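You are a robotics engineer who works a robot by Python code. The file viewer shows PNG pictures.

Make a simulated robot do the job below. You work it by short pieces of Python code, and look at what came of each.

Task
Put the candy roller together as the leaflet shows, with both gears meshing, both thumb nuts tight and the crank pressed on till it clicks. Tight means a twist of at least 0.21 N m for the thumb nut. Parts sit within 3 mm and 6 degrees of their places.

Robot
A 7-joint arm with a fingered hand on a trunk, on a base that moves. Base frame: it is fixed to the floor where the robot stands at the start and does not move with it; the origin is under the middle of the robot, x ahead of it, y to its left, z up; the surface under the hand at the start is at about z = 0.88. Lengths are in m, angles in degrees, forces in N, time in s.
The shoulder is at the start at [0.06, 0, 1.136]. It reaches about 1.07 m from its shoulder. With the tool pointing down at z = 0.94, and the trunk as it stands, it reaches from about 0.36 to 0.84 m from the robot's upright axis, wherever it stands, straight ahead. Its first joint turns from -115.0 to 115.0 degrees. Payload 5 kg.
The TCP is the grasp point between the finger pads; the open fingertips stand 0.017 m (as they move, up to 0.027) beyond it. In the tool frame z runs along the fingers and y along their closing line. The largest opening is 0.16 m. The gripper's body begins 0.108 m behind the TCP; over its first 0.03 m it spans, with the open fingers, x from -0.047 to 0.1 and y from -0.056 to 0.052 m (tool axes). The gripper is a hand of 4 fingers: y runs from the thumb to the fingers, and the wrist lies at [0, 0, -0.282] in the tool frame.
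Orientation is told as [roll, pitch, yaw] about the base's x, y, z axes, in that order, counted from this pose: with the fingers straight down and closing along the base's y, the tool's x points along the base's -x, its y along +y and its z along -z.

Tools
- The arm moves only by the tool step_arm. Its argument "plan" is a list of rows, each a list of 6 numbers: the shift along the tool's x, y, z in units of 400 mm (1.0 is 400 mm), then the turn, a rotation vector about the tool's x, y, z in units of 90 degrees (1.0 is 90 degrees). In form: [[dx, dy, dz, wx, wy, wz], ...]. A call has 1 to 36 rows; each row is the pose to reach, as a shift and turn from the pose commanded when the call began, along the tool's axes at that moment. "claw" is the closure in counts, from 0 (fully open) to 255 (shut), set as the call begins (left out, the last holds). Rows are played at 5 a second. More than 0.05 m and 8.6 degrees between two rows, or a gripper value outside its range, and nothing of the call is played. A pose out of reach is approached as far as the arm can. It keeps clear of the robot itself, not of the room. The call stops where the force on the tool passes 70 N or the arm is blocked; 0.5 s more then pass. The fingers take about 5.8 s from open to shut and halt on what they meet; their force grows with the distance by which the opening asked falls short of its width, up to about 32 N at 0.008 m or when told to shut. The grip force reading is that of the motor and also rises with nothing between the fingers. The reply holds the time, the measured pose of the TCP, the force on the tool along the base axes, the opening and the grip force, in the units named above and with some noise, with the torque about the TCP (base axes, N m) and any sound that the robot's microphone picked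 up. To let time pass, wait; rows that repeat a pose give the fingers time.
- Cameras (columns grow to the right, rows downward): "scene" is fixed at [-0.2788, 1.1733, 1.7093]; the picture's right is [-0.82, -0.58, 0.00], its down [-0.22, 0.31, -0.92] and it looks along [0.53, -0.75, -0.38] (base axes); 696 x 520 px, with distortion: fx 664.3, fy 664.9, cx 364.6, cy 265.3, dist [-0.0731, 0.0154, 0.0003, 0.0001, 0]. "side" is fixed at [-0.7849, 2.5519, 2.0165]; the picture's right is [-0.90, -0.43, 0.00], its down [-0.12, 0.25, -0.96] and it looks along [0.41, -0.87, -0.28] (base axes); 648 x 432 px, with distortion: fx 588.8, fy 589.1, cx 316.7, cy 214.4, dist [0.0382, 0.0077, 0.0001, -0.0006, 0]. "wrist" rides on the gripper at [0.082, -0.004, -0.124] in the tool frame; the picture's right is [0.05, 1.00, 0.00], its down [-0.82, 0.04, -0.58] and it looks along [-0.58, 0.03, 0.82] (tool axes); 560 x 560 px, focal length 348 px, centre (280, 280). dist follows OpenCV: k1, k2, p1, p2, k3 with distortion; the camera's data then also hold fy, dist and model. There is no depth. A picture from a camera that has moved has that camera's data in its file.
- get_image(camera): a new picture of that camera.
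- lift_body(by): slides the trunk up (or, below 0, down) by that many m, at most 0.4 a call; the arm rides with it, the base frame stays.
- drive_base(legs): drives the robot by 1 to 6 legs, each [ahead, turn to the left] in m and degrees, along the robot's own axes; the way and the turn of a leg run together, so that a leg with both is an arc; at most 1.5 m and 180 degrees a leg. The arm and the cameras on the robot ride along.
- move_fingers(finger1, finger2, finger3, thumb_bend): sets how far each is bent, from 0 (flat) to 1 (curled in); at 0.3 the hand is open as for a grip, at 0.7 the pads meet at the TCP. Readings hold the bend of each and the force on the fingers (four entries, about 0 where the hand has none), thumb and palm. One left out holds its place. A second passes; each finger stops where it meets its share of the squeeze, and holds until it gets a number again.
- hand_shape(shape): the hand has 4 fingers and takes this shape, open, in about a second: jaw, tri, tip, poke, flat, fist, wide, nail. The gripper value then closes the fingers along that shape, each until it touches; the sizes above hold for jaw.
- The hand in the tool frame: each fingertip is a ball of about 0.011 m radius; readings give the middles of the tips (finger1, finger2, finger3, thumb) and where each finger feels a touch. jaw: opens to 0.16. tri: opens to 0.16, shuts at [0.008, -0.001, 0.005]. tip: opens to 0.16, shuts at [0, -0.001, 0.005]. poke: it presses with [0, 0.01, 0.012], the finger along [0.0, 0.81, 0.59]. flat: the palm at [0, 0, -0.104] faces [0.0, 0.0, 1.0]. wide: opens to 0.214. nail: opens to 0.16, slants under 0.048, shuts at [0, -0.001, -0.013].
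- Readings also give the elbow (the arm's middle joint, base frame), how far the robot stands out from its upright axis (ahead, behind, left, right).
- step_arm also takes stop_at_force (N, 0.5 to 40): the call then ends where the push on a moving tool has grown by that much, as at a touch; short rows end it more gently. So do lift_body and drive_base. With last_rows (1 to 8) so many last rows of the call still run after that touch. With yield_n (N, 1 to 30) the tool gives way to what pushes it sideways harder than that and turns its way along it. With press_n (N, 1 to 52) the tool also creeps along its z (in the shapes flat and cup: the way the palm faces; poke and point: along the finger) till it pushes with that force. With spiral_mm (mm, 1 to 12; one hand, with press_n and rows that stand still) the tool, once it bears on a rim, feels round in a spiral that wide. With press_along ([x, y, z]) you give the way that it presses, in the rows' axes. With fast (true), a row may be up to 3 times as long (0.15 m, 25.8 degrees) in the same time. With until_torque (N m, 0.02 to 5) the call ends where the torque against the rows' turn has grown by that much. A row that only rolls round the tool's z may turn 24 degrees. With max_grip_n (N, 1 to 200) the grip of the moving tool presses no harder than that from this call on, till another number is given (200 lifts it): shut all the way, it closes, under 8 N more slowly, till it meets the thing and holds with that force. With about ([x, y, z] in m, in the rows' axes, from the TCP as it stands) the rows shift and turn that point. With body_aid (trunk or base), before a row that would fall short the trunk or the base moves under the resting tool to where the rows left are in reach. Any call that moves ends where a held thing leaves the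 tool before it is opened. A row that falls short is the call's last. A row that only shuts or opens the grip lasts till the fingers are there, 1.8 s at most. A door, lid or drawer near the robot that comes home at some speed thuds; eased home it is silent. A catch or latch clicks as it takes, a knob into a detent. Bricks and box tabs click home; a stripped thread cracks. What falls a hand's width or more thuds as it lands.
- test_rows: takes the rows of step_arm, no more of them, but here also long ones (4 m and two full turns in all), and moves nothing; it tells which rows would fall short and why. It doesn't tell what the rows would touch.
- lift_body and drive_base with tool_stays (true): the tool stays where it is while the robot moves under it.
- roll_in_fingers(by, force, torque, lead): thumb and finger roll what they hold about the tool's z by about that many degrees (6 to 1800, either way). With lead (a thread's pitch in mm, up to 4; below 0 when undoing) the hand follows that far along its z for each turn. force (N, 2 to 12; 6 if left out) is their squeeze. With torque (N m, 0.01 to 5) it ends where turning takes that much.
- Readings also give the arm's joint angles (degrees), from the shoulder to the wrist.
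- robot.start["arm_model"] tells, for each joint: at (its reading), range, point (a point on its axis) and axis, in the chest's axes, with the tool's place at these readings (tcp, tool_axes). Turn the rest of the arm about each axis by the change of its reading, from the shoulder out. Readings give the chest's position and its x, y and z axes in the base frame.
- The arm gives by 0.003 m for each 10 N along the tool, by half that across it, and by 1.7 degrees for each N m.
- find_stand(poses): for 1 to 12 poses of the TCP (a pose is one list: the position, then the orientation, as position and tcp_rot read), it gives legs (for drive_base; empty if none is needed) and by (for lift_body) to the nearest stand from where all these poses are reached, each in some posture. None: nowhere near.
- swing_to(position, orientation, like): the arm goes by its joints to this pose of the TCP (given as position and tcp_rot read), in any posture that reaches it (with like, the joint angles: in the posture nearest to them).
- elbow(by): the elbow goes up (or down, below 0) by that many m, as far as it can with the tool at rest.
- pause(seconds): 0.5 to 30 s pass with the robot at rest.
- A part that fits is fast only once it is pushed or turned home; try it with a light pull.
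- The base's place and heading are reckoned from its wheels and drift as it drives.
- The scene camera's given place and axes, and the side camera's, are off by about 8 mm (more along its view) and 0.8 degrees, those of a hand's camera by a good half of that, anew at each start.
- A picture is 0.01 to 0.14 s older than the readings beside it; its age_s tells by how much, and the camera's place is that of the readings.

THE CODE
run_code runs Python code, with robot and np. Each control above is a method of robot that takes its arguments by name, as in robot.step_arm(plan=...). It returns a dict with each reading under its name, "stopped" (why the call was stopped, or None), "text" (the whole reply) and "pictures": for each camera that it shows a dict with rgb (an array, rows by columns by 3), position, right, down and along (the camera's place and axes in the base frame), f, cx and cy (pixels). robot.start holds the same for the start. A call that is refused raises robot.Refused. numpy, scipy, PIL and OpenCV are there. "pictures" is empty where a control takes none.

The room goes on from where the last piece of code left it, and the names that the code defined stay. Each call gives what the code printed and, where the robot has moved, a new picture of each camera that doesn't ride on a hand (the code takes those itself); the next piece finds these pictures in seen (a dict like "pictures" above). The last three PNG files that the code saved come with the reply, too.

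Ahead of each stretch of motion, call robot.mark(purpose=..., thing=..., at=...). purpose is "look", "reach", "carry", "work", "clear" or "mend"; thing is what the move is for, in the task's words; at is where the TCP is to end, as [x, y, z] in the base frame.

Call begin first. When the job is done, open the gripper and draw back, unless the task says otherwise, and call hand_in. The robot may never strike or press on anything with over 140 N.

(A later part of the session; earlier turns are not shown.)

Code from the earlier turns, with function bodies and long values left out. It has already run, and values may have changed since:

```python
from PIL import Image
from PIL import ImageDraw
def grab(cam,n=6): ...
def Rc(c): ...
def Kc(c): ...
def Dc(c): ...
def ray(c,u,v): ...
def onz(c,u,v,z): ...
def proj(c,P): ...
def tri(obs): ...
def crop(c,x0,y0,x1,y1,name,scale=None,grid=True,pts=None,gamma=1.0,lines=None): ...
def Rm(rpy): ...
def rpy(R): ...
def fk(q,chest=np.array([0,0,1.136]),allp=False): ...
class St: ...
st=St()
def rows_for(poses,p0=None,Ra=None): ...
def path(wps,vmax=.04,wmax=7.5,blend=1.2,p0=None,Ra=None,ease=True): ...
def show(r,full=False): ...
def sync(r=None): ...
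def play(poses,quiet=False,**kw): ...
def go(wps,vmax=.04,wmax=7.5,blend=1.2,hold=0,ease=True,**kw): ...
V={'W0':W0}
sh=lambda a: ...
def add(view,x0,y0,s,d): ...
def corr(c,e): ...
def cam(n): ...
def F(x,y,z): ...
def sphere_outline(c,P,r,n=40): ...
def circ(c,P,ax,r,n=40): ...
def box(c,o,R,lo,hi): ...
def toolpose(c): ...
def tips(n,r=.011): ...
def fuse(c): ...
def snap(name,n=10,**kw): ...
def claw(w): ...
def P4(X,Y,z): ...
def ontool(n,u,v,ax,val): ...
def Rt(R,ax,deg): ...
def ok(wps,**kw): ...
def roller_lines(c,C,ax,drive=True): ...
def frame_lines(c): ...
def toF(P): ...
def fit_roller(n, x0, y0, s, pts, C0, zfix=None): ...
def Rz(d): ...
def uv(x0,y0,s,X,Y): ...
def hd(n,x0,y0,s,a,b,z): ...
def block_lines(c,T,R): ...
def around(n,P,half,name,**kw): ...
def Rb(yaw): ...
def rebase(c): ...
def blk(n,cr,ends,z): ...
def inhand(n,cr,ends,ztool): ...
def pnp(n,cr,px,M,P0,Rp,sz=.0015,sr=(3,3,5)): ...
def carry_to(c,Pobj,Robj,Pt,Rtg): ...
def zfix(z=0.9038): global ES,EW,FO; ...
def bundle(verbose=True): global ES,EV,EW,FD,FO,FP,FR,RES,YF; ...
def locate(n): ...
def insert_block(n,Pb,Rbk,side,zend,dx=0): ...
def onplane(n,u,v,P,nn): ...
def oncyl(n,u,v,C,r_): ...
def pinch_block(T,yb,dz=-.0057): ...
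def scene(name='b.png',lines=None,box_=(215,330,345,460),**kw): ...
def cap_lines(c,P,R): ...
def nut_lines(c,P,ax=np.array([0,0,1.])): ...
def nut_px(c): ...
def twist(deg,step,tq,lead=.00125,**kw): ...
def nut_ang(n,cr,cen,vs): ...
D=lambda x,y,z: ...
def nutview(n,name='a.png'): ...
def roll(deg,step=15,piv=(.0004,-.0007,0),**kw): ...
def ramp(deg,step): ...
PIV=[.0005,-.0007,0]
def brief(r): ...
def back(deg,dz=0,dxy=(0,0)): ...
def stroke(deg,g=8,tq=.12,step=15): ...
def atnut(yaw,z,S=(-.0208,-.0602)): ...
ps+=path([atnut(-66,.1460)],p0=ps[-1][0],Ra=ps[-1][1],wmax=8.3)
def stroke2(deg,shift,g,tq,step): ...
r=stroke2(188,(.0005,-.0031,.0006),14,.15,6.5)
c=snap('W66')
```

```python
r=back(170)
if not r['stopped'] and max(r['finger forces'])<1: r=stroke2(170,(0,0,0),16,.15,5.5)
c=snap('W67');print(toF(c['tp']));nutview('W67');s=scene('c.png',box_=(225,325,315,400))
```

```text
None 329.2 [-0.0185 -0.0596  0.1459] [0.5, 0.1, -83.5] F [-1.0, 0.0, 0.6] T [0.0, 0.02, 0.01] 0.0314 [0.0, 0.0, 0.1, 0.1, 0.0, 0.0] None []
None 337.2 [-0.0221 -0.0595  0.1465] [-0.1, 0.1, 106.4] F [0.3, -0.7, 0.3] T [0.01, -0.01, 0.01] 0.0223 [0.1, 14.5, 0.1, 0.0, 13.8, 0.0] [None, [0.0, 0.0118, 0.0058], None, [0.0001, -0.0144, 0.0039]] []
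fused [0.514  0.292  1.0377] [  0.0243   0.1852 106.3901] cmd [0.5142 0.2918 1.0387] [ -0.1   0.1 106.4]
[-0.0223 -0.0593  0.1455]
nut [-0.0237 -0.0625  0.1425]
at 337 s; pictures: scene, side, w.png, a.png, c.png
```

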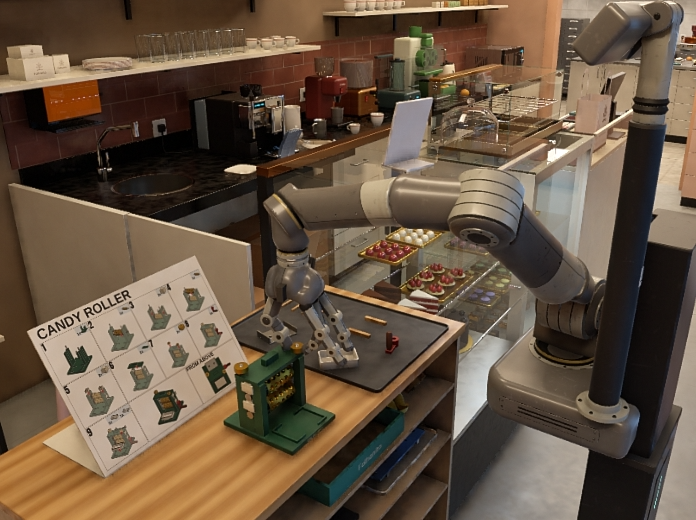

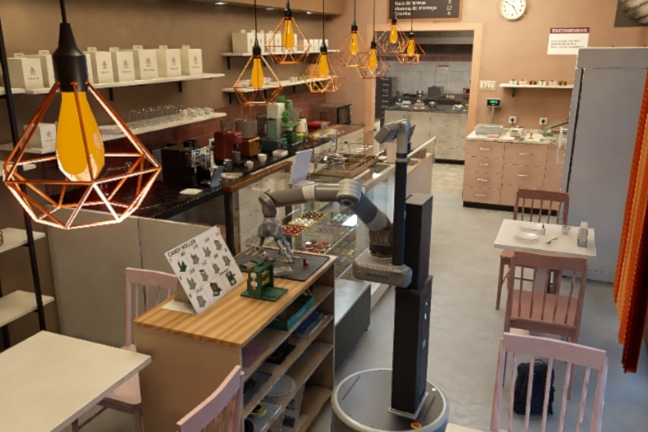

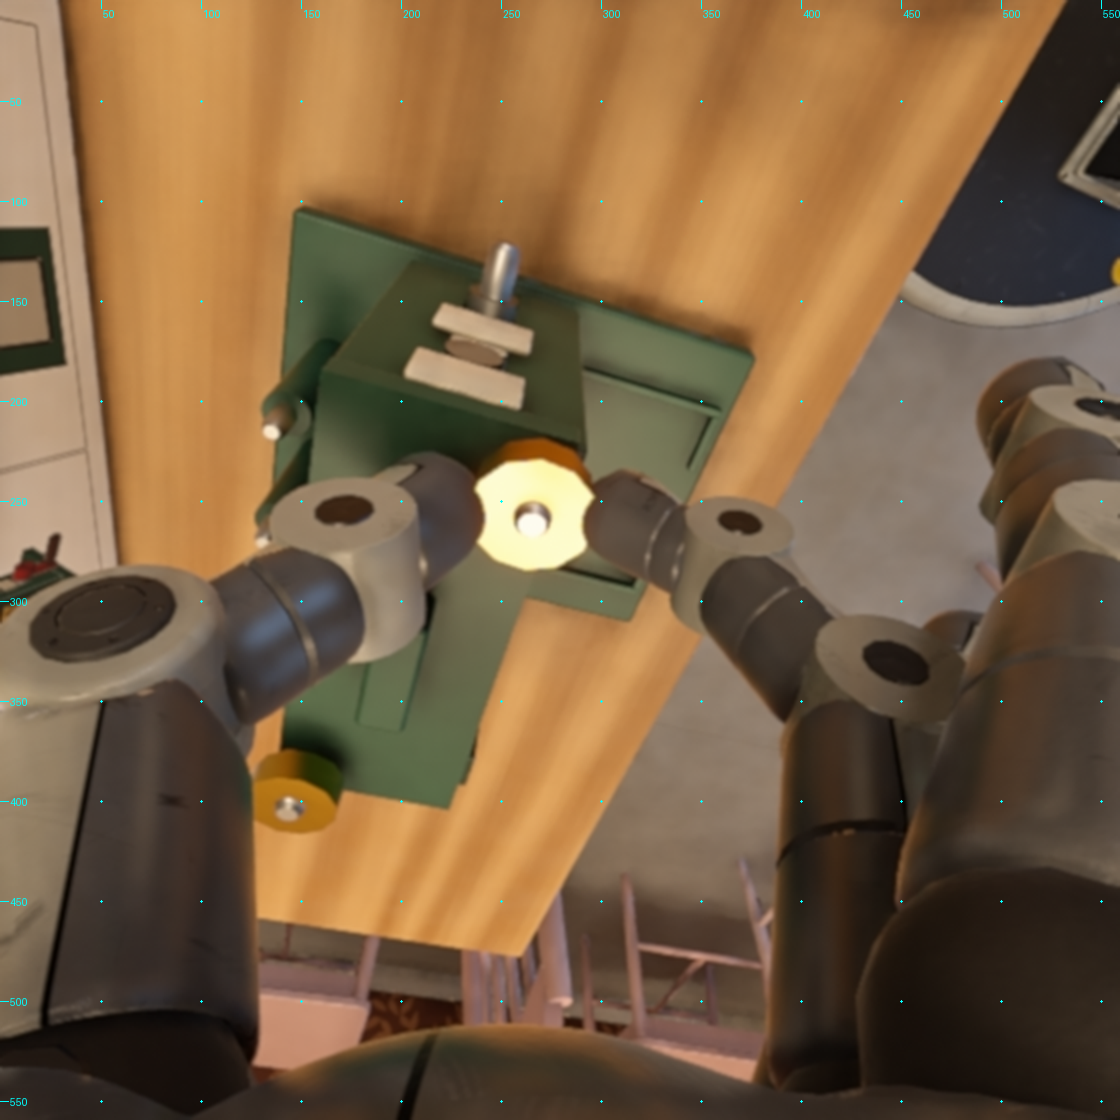

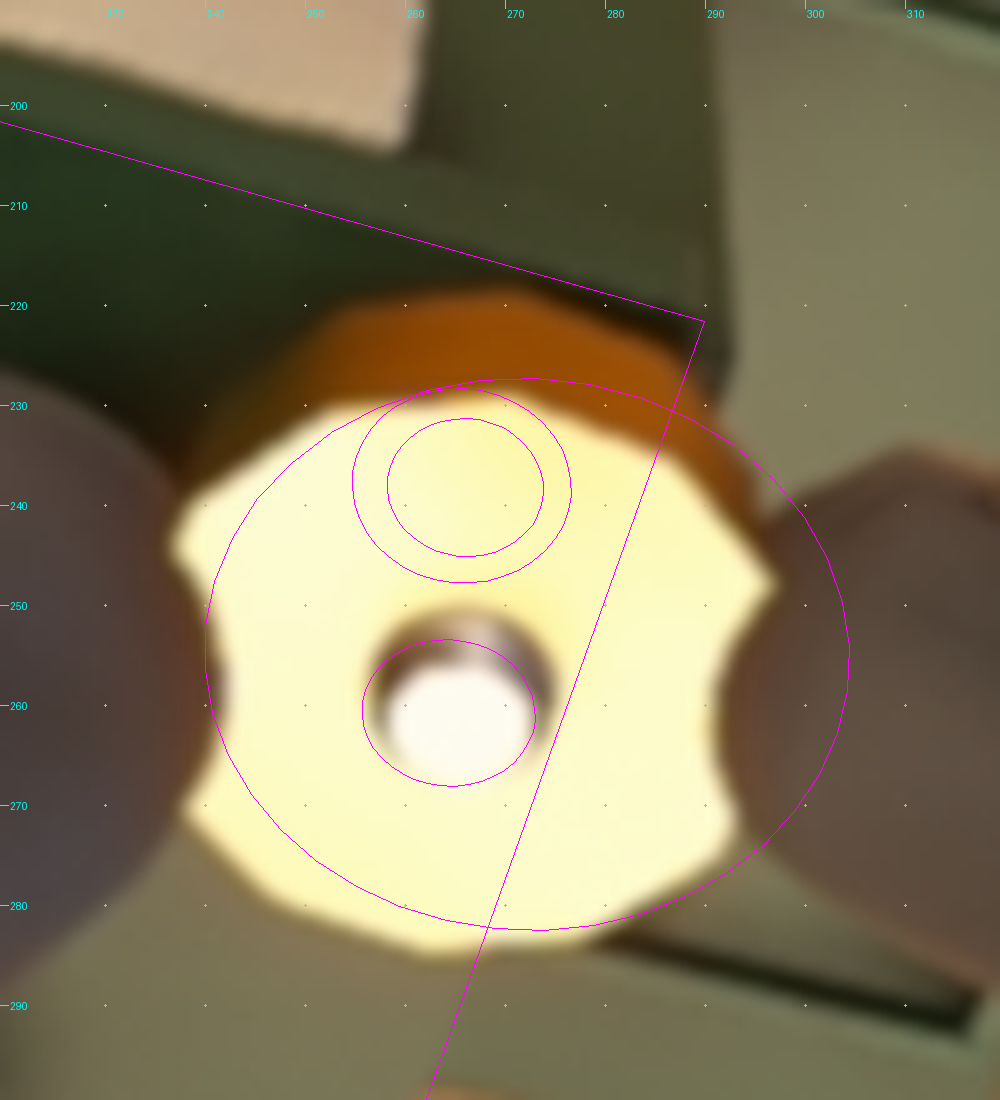

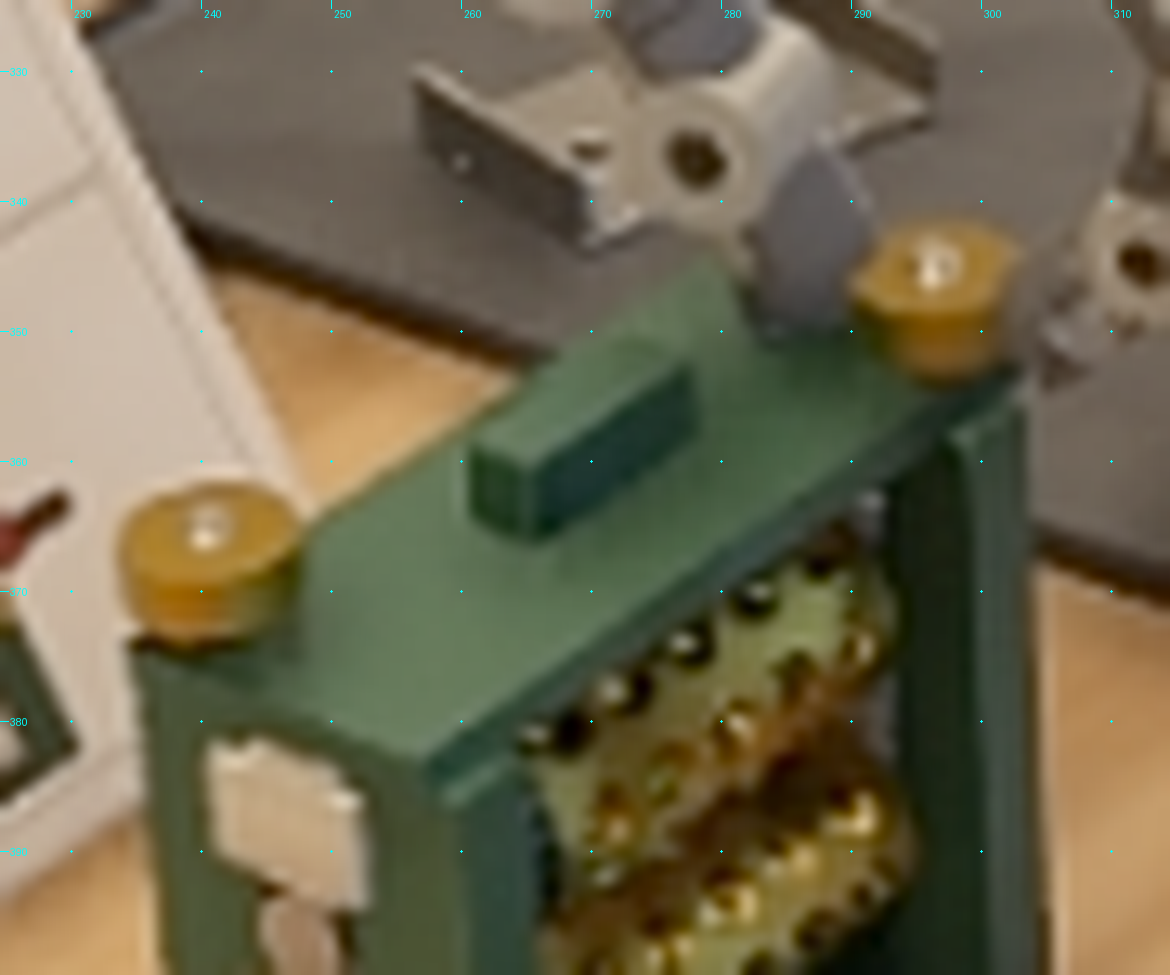

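```python
ims=[]
for n in['W49','W50','W51','W52','W61','W63','W66','W67']:
    a=Image.fromarray(V[n]['rgb'][235:285,240:290]).resize((300,300),Image.LANCZOS);ImageDraw.Draw(a).text((5,5),n+' z=%.4f'%toF(V[n]['tp'])[2]+' yaw %d'%rpy(V[n]['tR'])[2],fill=(0,0,255));ims.append(np.array(a))
Image.fromarray(np.vstack([np.hstack(ims[:4]),np.hstack(ims[4:])])).save('a.png')
ims=[np.array(Image.fromarray(V[n]['rgb'][110:230,190:300]).resize((550,600),Image.LANCZOS)) for n in['W61','W63','W66','W67']]
Image.fromarray(np.vstack([np.hstack(ims[:2]),np.hstack(ims[2:])])).save('b.png')
s=scene('c.png',box_=(225,335,315,440))
```

```text
at 337 s; pictures: a.png, b.png, c.png
```

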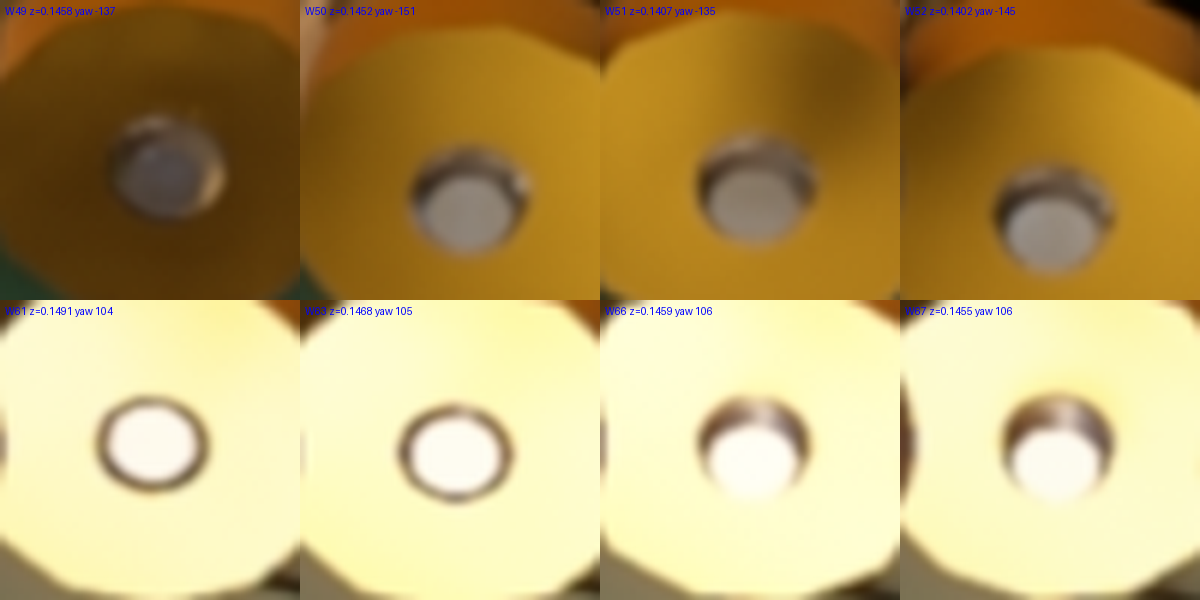

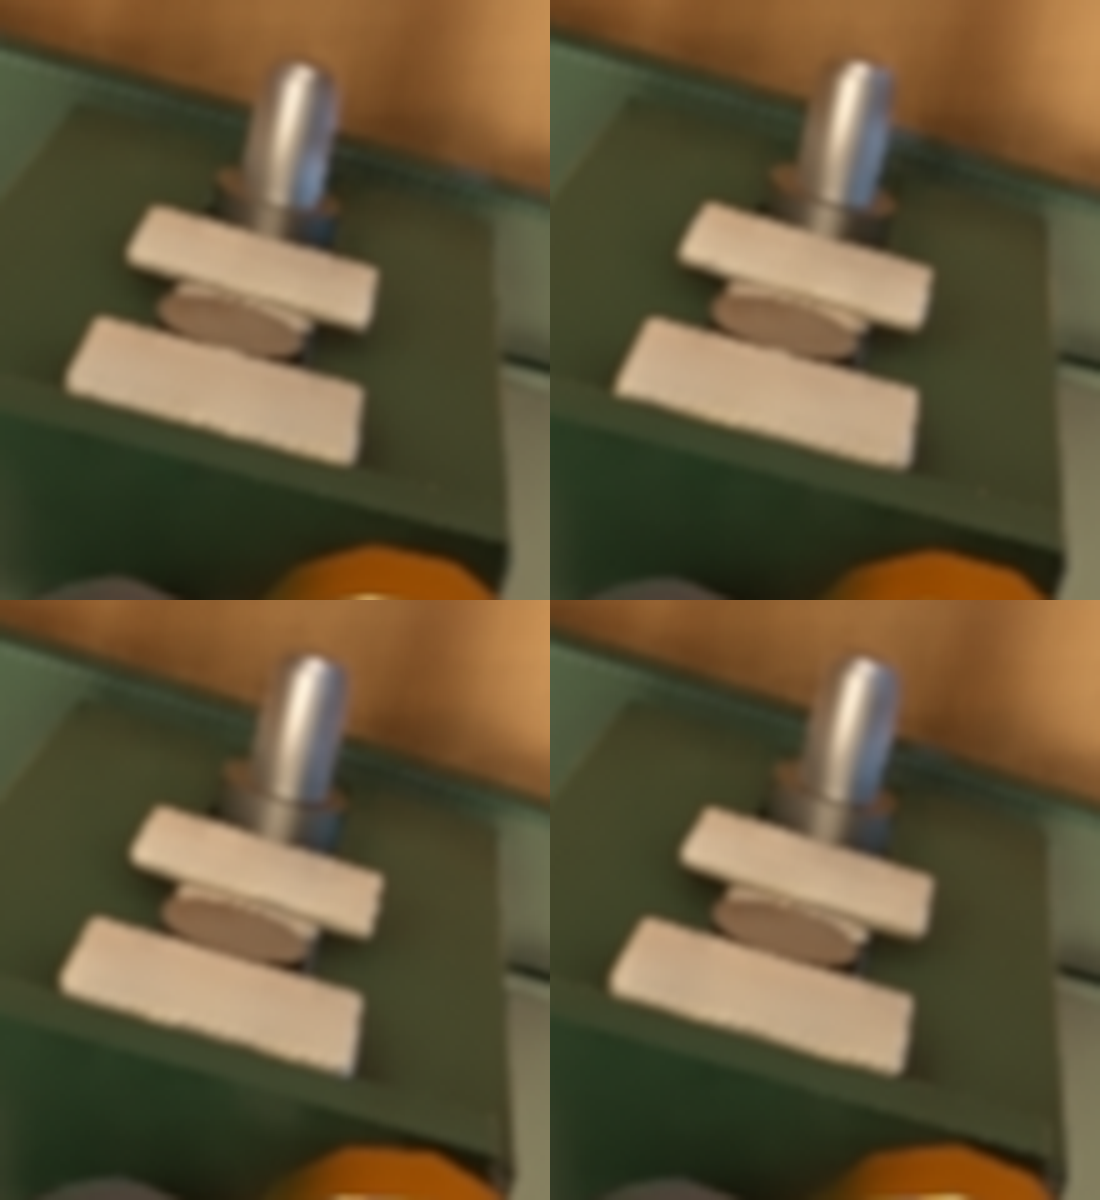

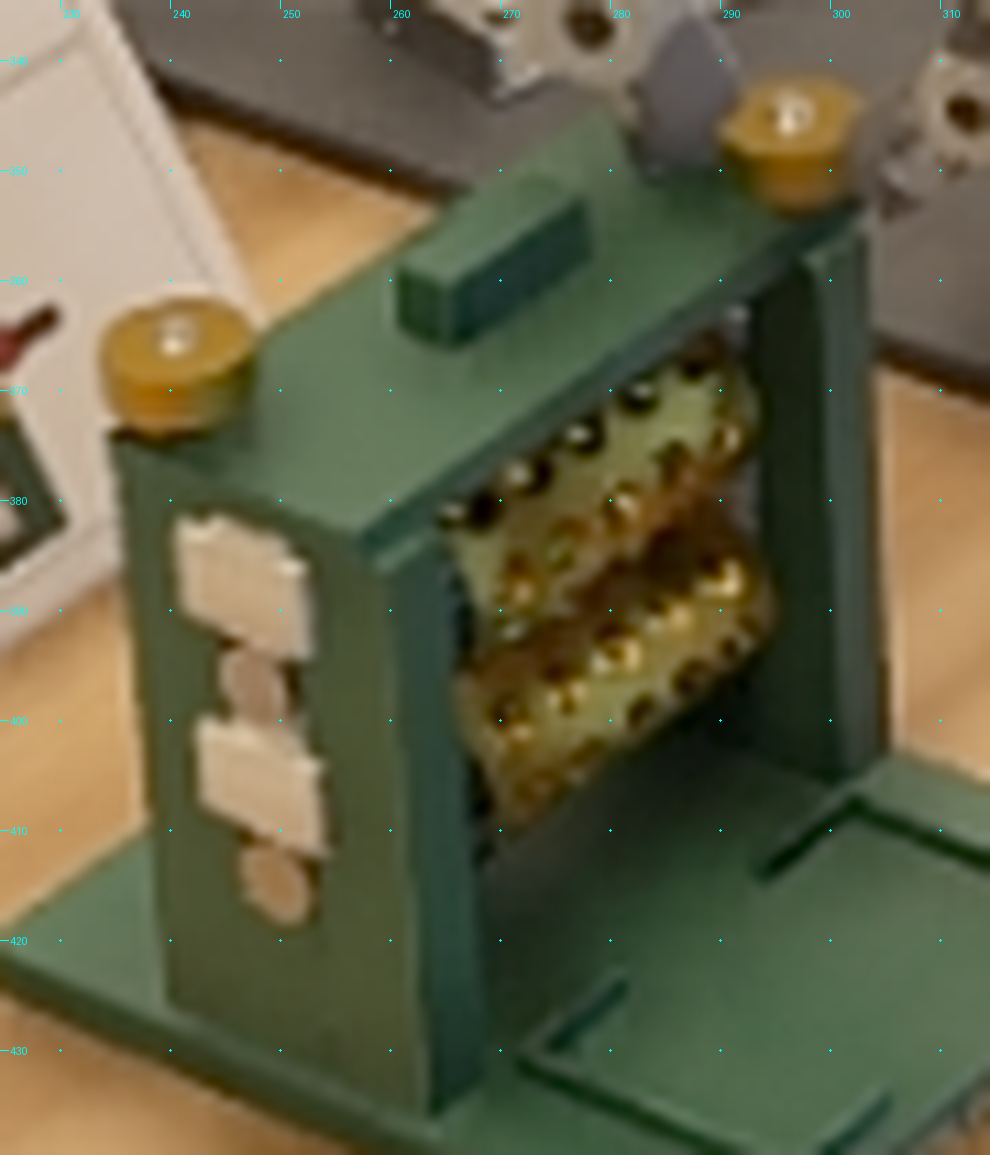

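```python
r=back(135)
if not r['stopped'] and max(r['finger forces'])<1: r=stroke2(112,(0,-.0003,0),22,.3,3.6)
c=snap('W68');print(toF(c['tp']));nutview('W68');s=scene('c.png',box_=(225,325,315,400));print(r['text'])
```

```text
None 340.1 [-0.0203 -0.0604  0.1459] [0.1, 0.2, -118.6] F [-0.3, 0.2, -0.5] T [0.01, -0.01, 0.01] 0.0321 [0.0, 0.1, 0.0, 0.0, 0.1, 0.0] None []
None 348.2 [-0.0216 -0.0609  0.1447] [0.2, 0.1, 129.4] F [0.3, -2.8, 0.6] T [-0.07, 0.03, 0.04] 0.0212 [0.0, 20.5, 0.0, 0.0, 19.2, 0.1] [None, [0.0002, 0.0134, 0.0057], None, [0.0003, -0.0132, 0.0037]] []
fused [0.5146 0.2914 1.0373] [  0.1675   0.1694 129.4261] cmd [0.5148 0.2905 1.0369] [  0.2   0.1 129.4]
[-0.0217 -0.0599  0.145 ]
nut [-0.0177 -0.0616  0.142 ]
time_s: 348.2
position: [0.5148, 0.2905, 1.0369]
tcp_rot: [0.2, 0.1, 129.4]
ft_force: [0.3, -2.8, 0.6]
ft_torque: [-0.07, 0.03, 0.04]
grip_width: 0.0212
finger_force: 22.1
shape: tip
bend: [0.27, 0.66, 0.27, 0.64]
finger forces: [0.0, 20.5, 0.0, 0.0, 19.2, 0.1]
fingertips: [[0.03, 0.0953, 0.0045], [0.0006, 0.02, 0.0059], [-0.0297, 0.0943, 0.0044], [-0.0003, -0.0234, 0.0031]]
touch: [-, [0.0002, 0.0134, 0.0057], -, [0.0003, -0.0132, 0.0037]]
joint angles: [-82.7, 42.7, -72.0, 98.5, 18.0, 84.9, 116.3]
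elbow: [0.1331, 0.264, 1.4172]
joints allow a turn about the tool's z of: [120.0, -330.0]
trunk travel left (down, up): [-0.749, 0.241]
robot x, y, heading: [-0.0013, -0.001, -0.3]
stands out: [0.594, 0.302, 0.362, 0.345]
chest position: [0.0001, 0.0004, 1.1392]
chest axes: [[1.0, -0.0001, -0.0003], [0.0001, 1.0, -0.0002], [0.0003, 0.0002, 1.0]]
at 348 s; pictures: scene, side, w.png, a.png, c.png
```

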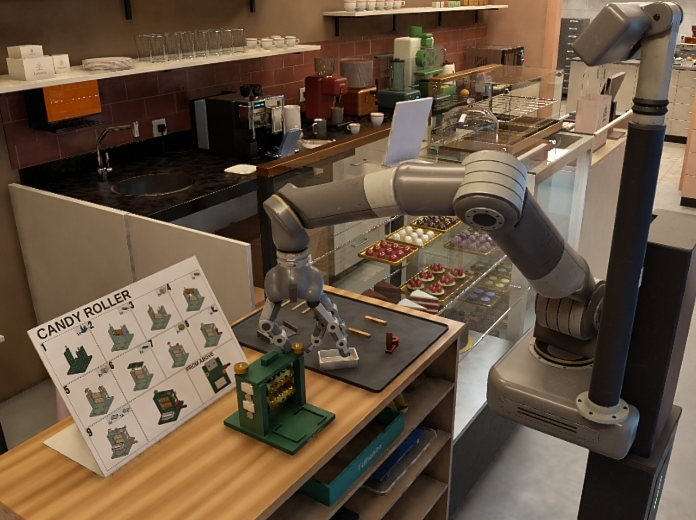

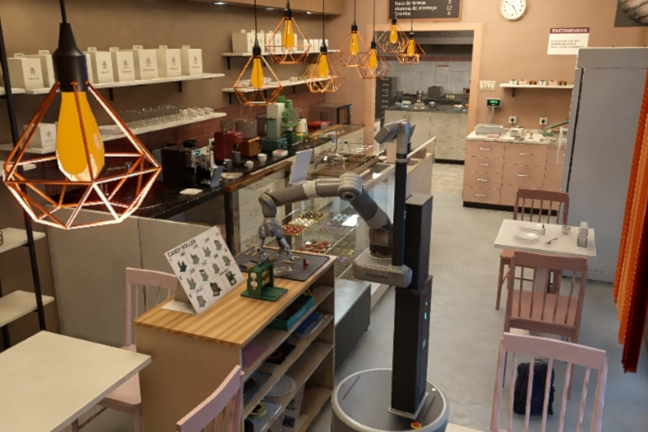

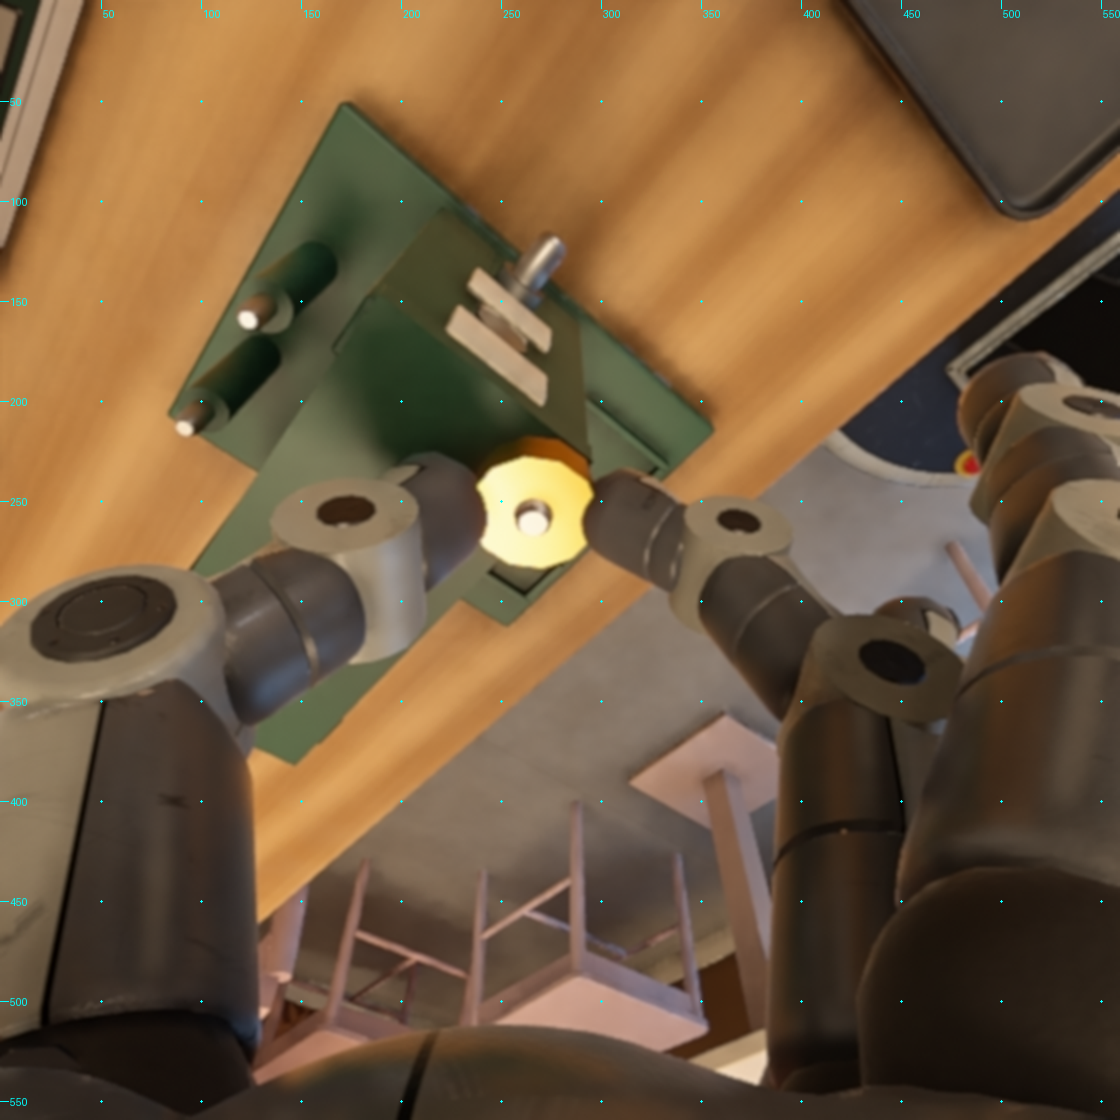

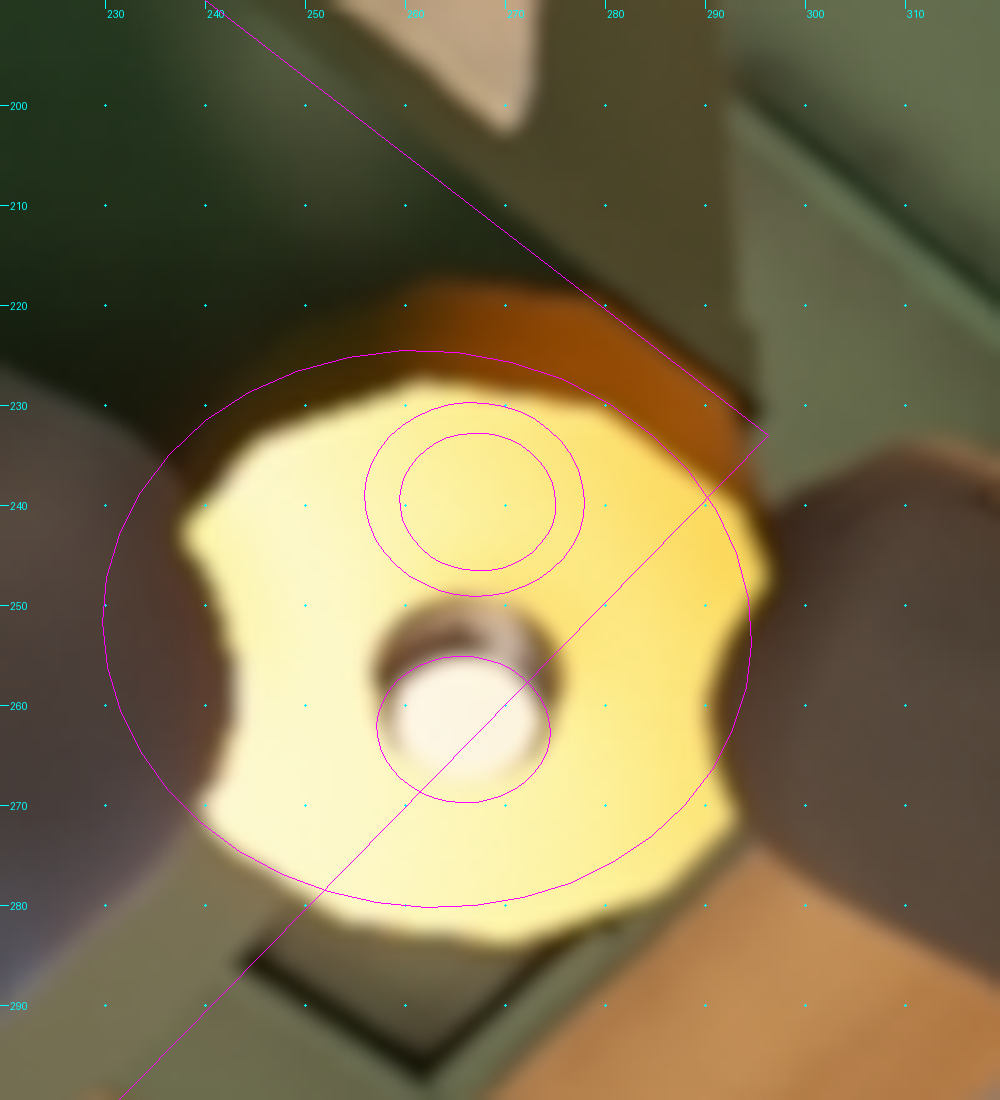

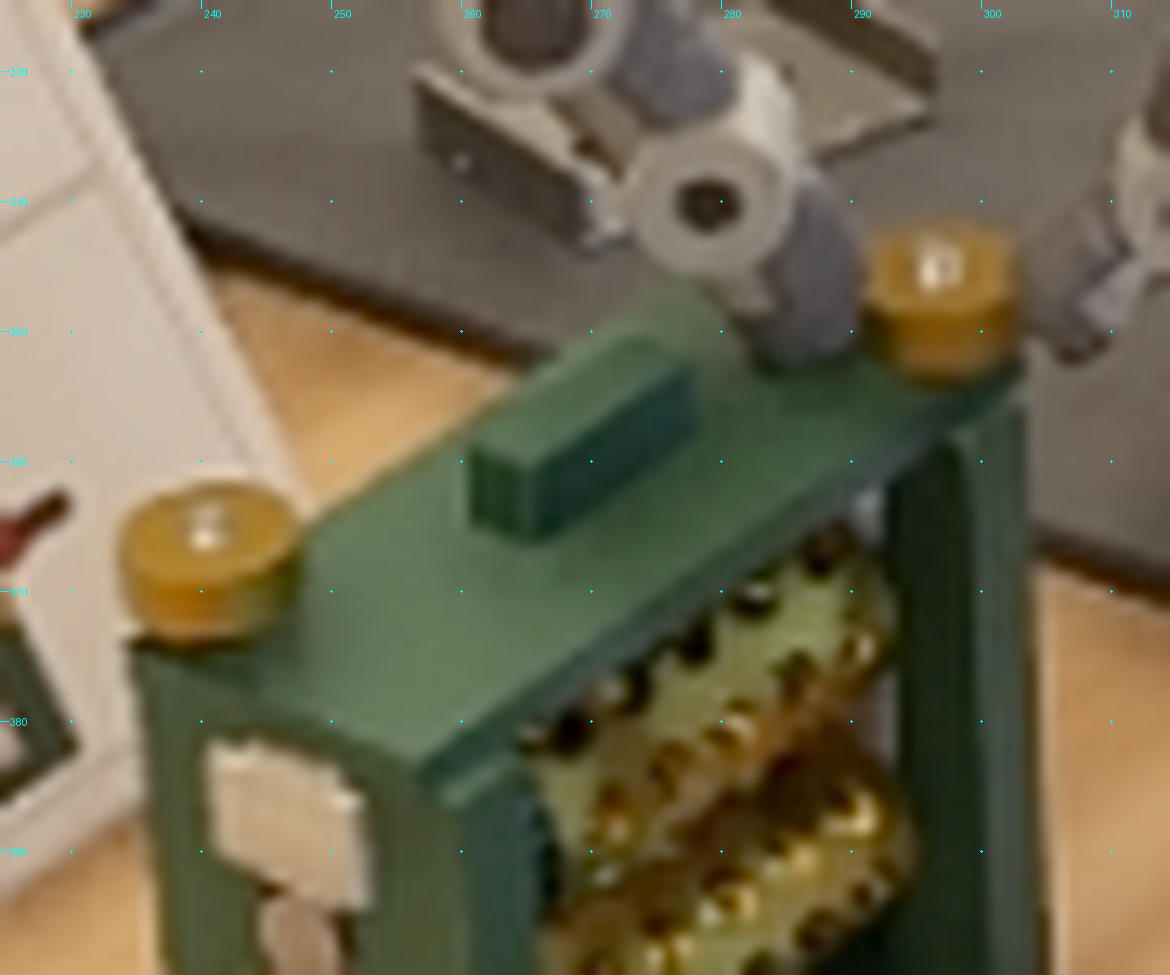

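```python
r=robot.step_arm(plan=[[0,0,0,0,0,float(a/90)] for a in ramp(70,3)],about=PIV,until_torque=.27);sync(r);brief(r)
c=snap('W69');print(toF(c['tp']));nutview('W69');s=scene('c.png',box_=(225,325,315,400));print(r['joint angles'])
```

```text
None 353.6 [-0.0212 -0.0601  0.145 ] [-0.1, 0.0, 59.2] F [0.2, -1.2, -0.6] T [-0.04, 0.0, 0.01] 0.021 [0.0, 19.7, 0.1, 0.1, 20.4, 0.1] [None, [-0.0003, 0.0118, 0.0057], None, [-0.0003, -0.0145, 0.0042]] []
fused [0.5151 0.292  1.0372] [-0.0487 -0.0902 59.1972] cmd [0.5152 0.2913 1.0372] [-0.1  0.  59.2]
[-0.0212 -0.0593  0.145 ]
nut [-0.0244 -0.0617  0.142 ]
[-86.1, 65.4, -93.9, 98.6, 30.1, 109.3, 162.3]
at 354 s; pictures: scene, side, w.png, a.png, c.png
```

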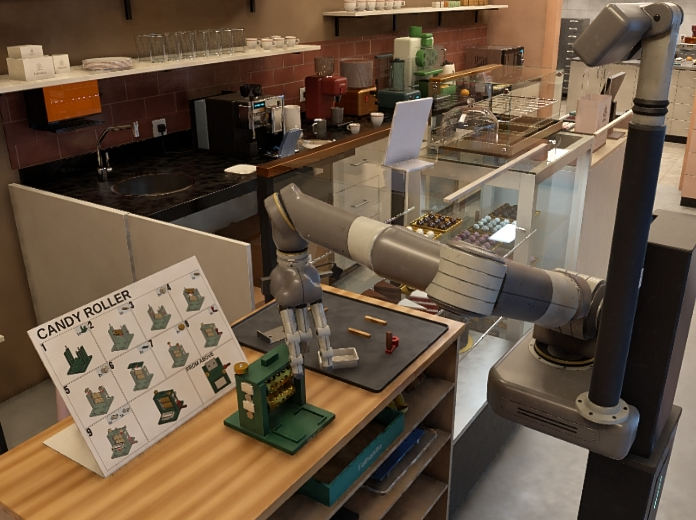

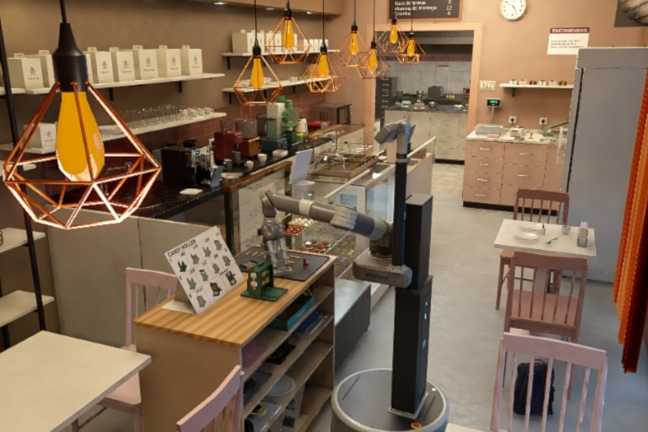

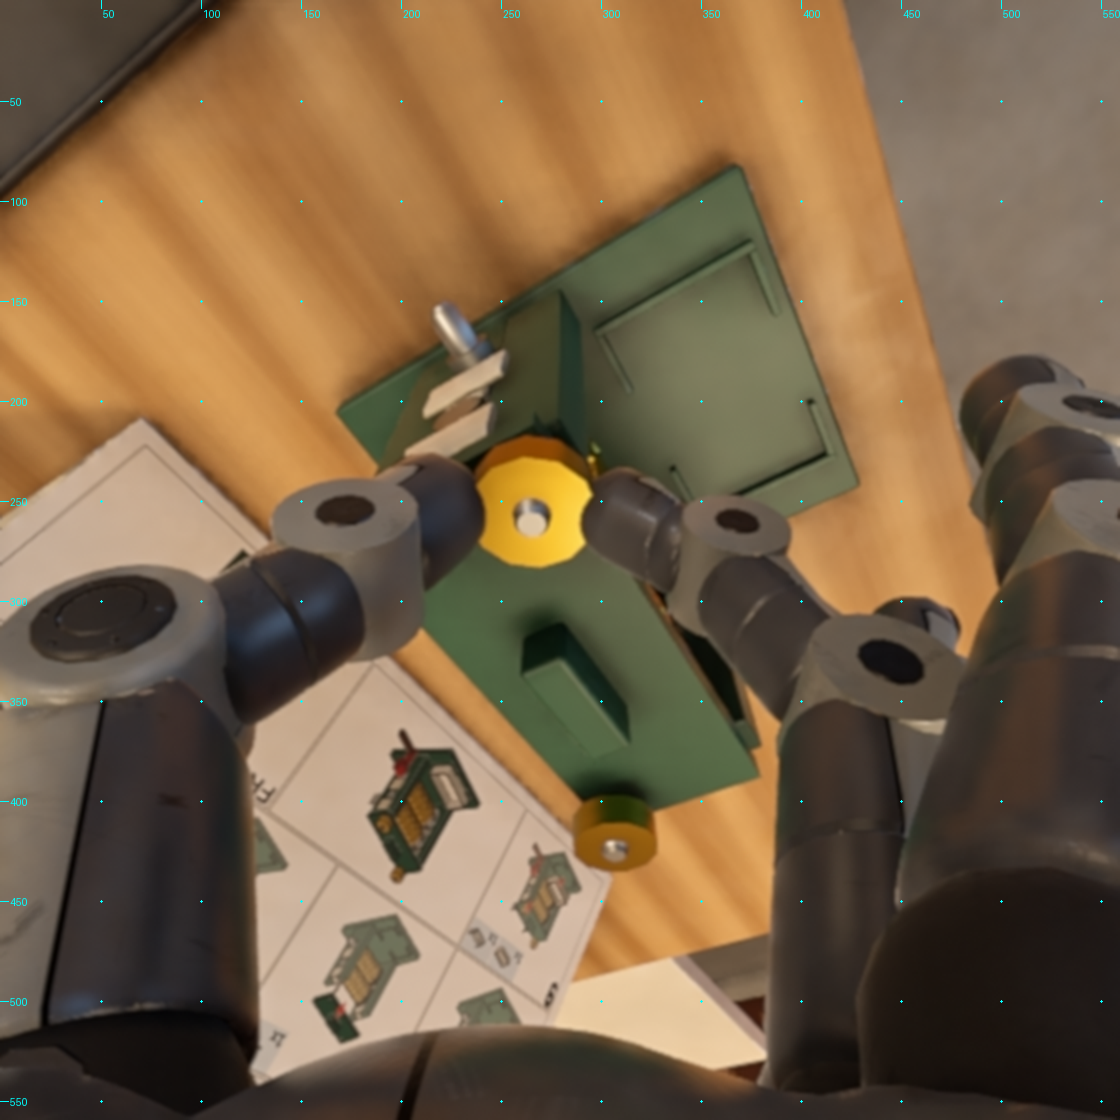

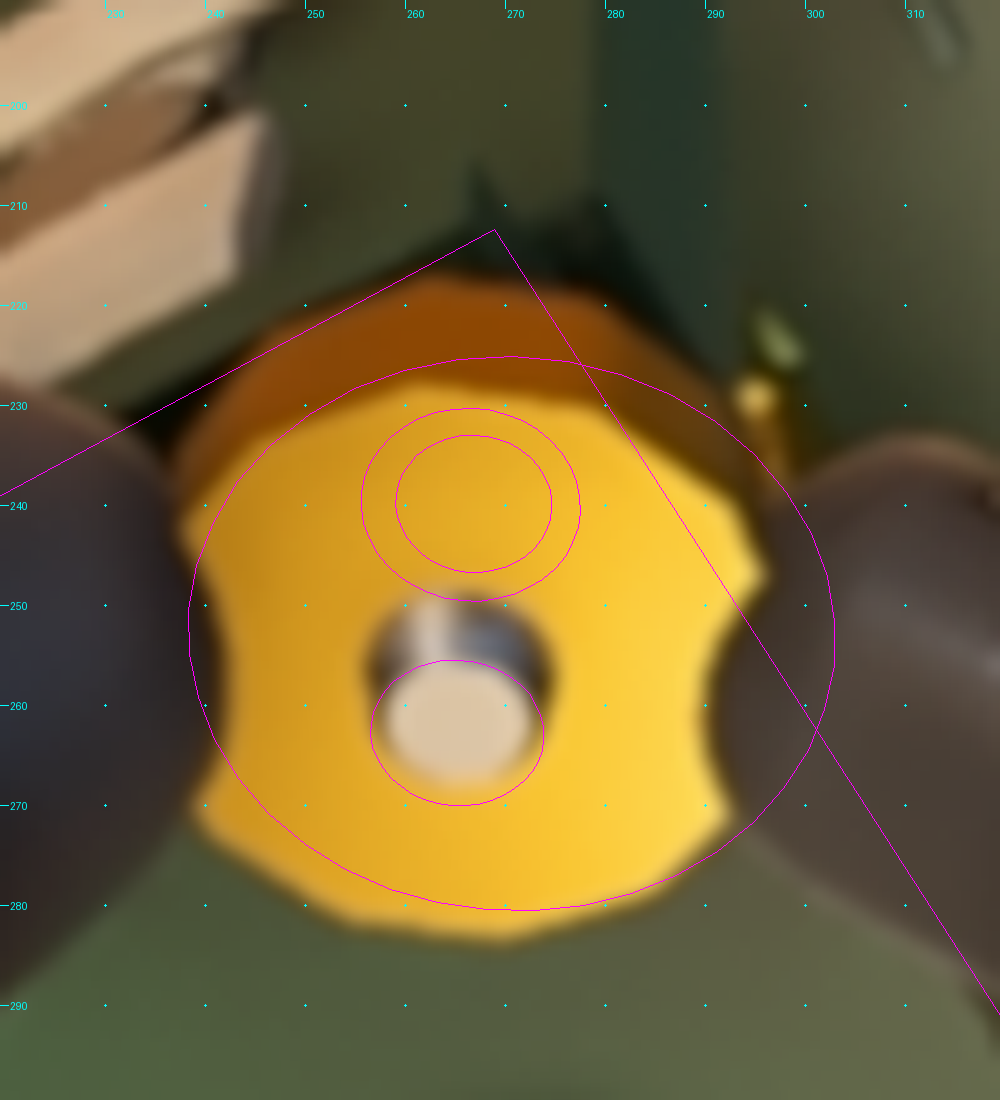

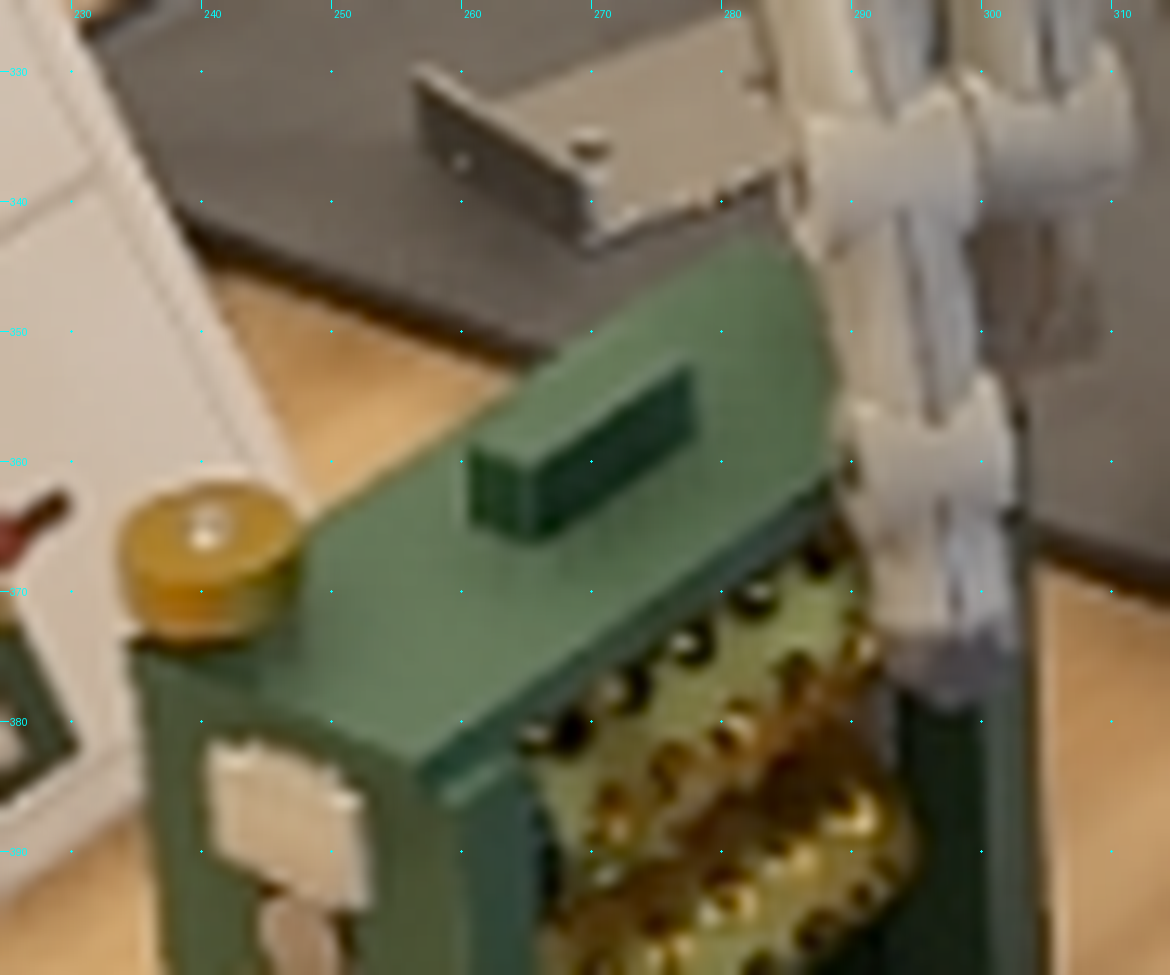

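```python
for n in['W50','W51','W52']: brief(V[n]['r'])
BASEK=set(V['W68']['r'].keys())
def brief(r):
    print(r['stopped'],r['time_s'],toF(np.array(r['position'])),r['tcp_rot'],'F',r['ft_force'],'T',r['ft_torque'],r['grip_width'],r['finger forces'],r.get('touch'),{k:v for k,v in r.items() if k not in BASEK and not k.startswith('stopped')})
r=back(236)
if not r['stopped'] and max(r['finger forces'])<1: r=stroke2(190,(0,-.0003,0),20,.27,6.2)
c=snap('W70');print(toF(c['tp']));nutview('W70');s=scene('c.png',box_=(225,325,315,400));print(r['joint angles'])
```

```text
the twist at the wrist rose to the torque asked for 250.4 [0.0242 0.061  0.1441] [-0.5, 2.8, -151.5] F [0.0, -1.0, -0.1] T [-0.01, 0.01, 0.0] 0.0344 [0.1, 0.1, 0.0, 0.1, 0.1, 0.0] None []
None 253.9 [0.0218 0.059  0.1409] [0.0, 0.1, -135.7] F [-3.4, 0.6, 0.3] T [-0.01, -0.09, 0.01] 0.0248 [0.0, 21.0, 0.1, 0.1, 21.7, 0.0] [None, [0.0002, 0.014, 0.008], None, [-0.0017, -0.0148, 0.0028]] []
stopped in row 7: the torque grew by the amount asked; the commanded pose is now the measured one 256.0 [0.0231 0.0606 0.1396] [0.5, 0.8, -145.9] F [0.8, 1.6, -0.1] T [-0.05, -0.12, 0.17] 0.0226 [0.0, 24.1, 0.0, 0.0, 21.9, 0.0] [None, [-0.0018, 0.0153, 0.0111], None, [-0.0008, -0.0136, 0.003]] []
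None 357.6 [-0.0193 -0.0599  0.1475] [0.3, -0.2, -64.6] F [0.0, 0.2, -0.8] T [0.0, 0.0, -0.01] 0.0302 [0.0, 0.1, 0.0, 0.0, 0.0, 0.0] None {}
stopped in row 24: the torque grew by the amount asked; the commanded pose is now the measured one 363.9 [-0.0213 -0.0592  0.1468] [-0.2, 0.2, 172.7] F [0.1, -1.6, 0.0] T [0.03, -0.02, 0.18] 0.0212 [0.0, 20.0, 0.0, 0.0, 18.6, 0.1] [None, [-0.0015, 0.0126, 0.0056], None, [0.0015, -0.0141, 0.0049]] {}
fused [0.5143 0.2913 1.0391] [ -0.1814   0.1825 172.6406] cmd [0.515  0.2922 1.039 ] [ -0.2   0.2 172.7]
[-0.0221 -0.06    0.1469]
nut [-0.0187 -0.0567  0.1439]
[-80.6, 38.6, -67.2, 98.8, 15.0, 81.4, 77.3]
at 364 s; pictures: scene, side, w.png, a.png, c.png
```

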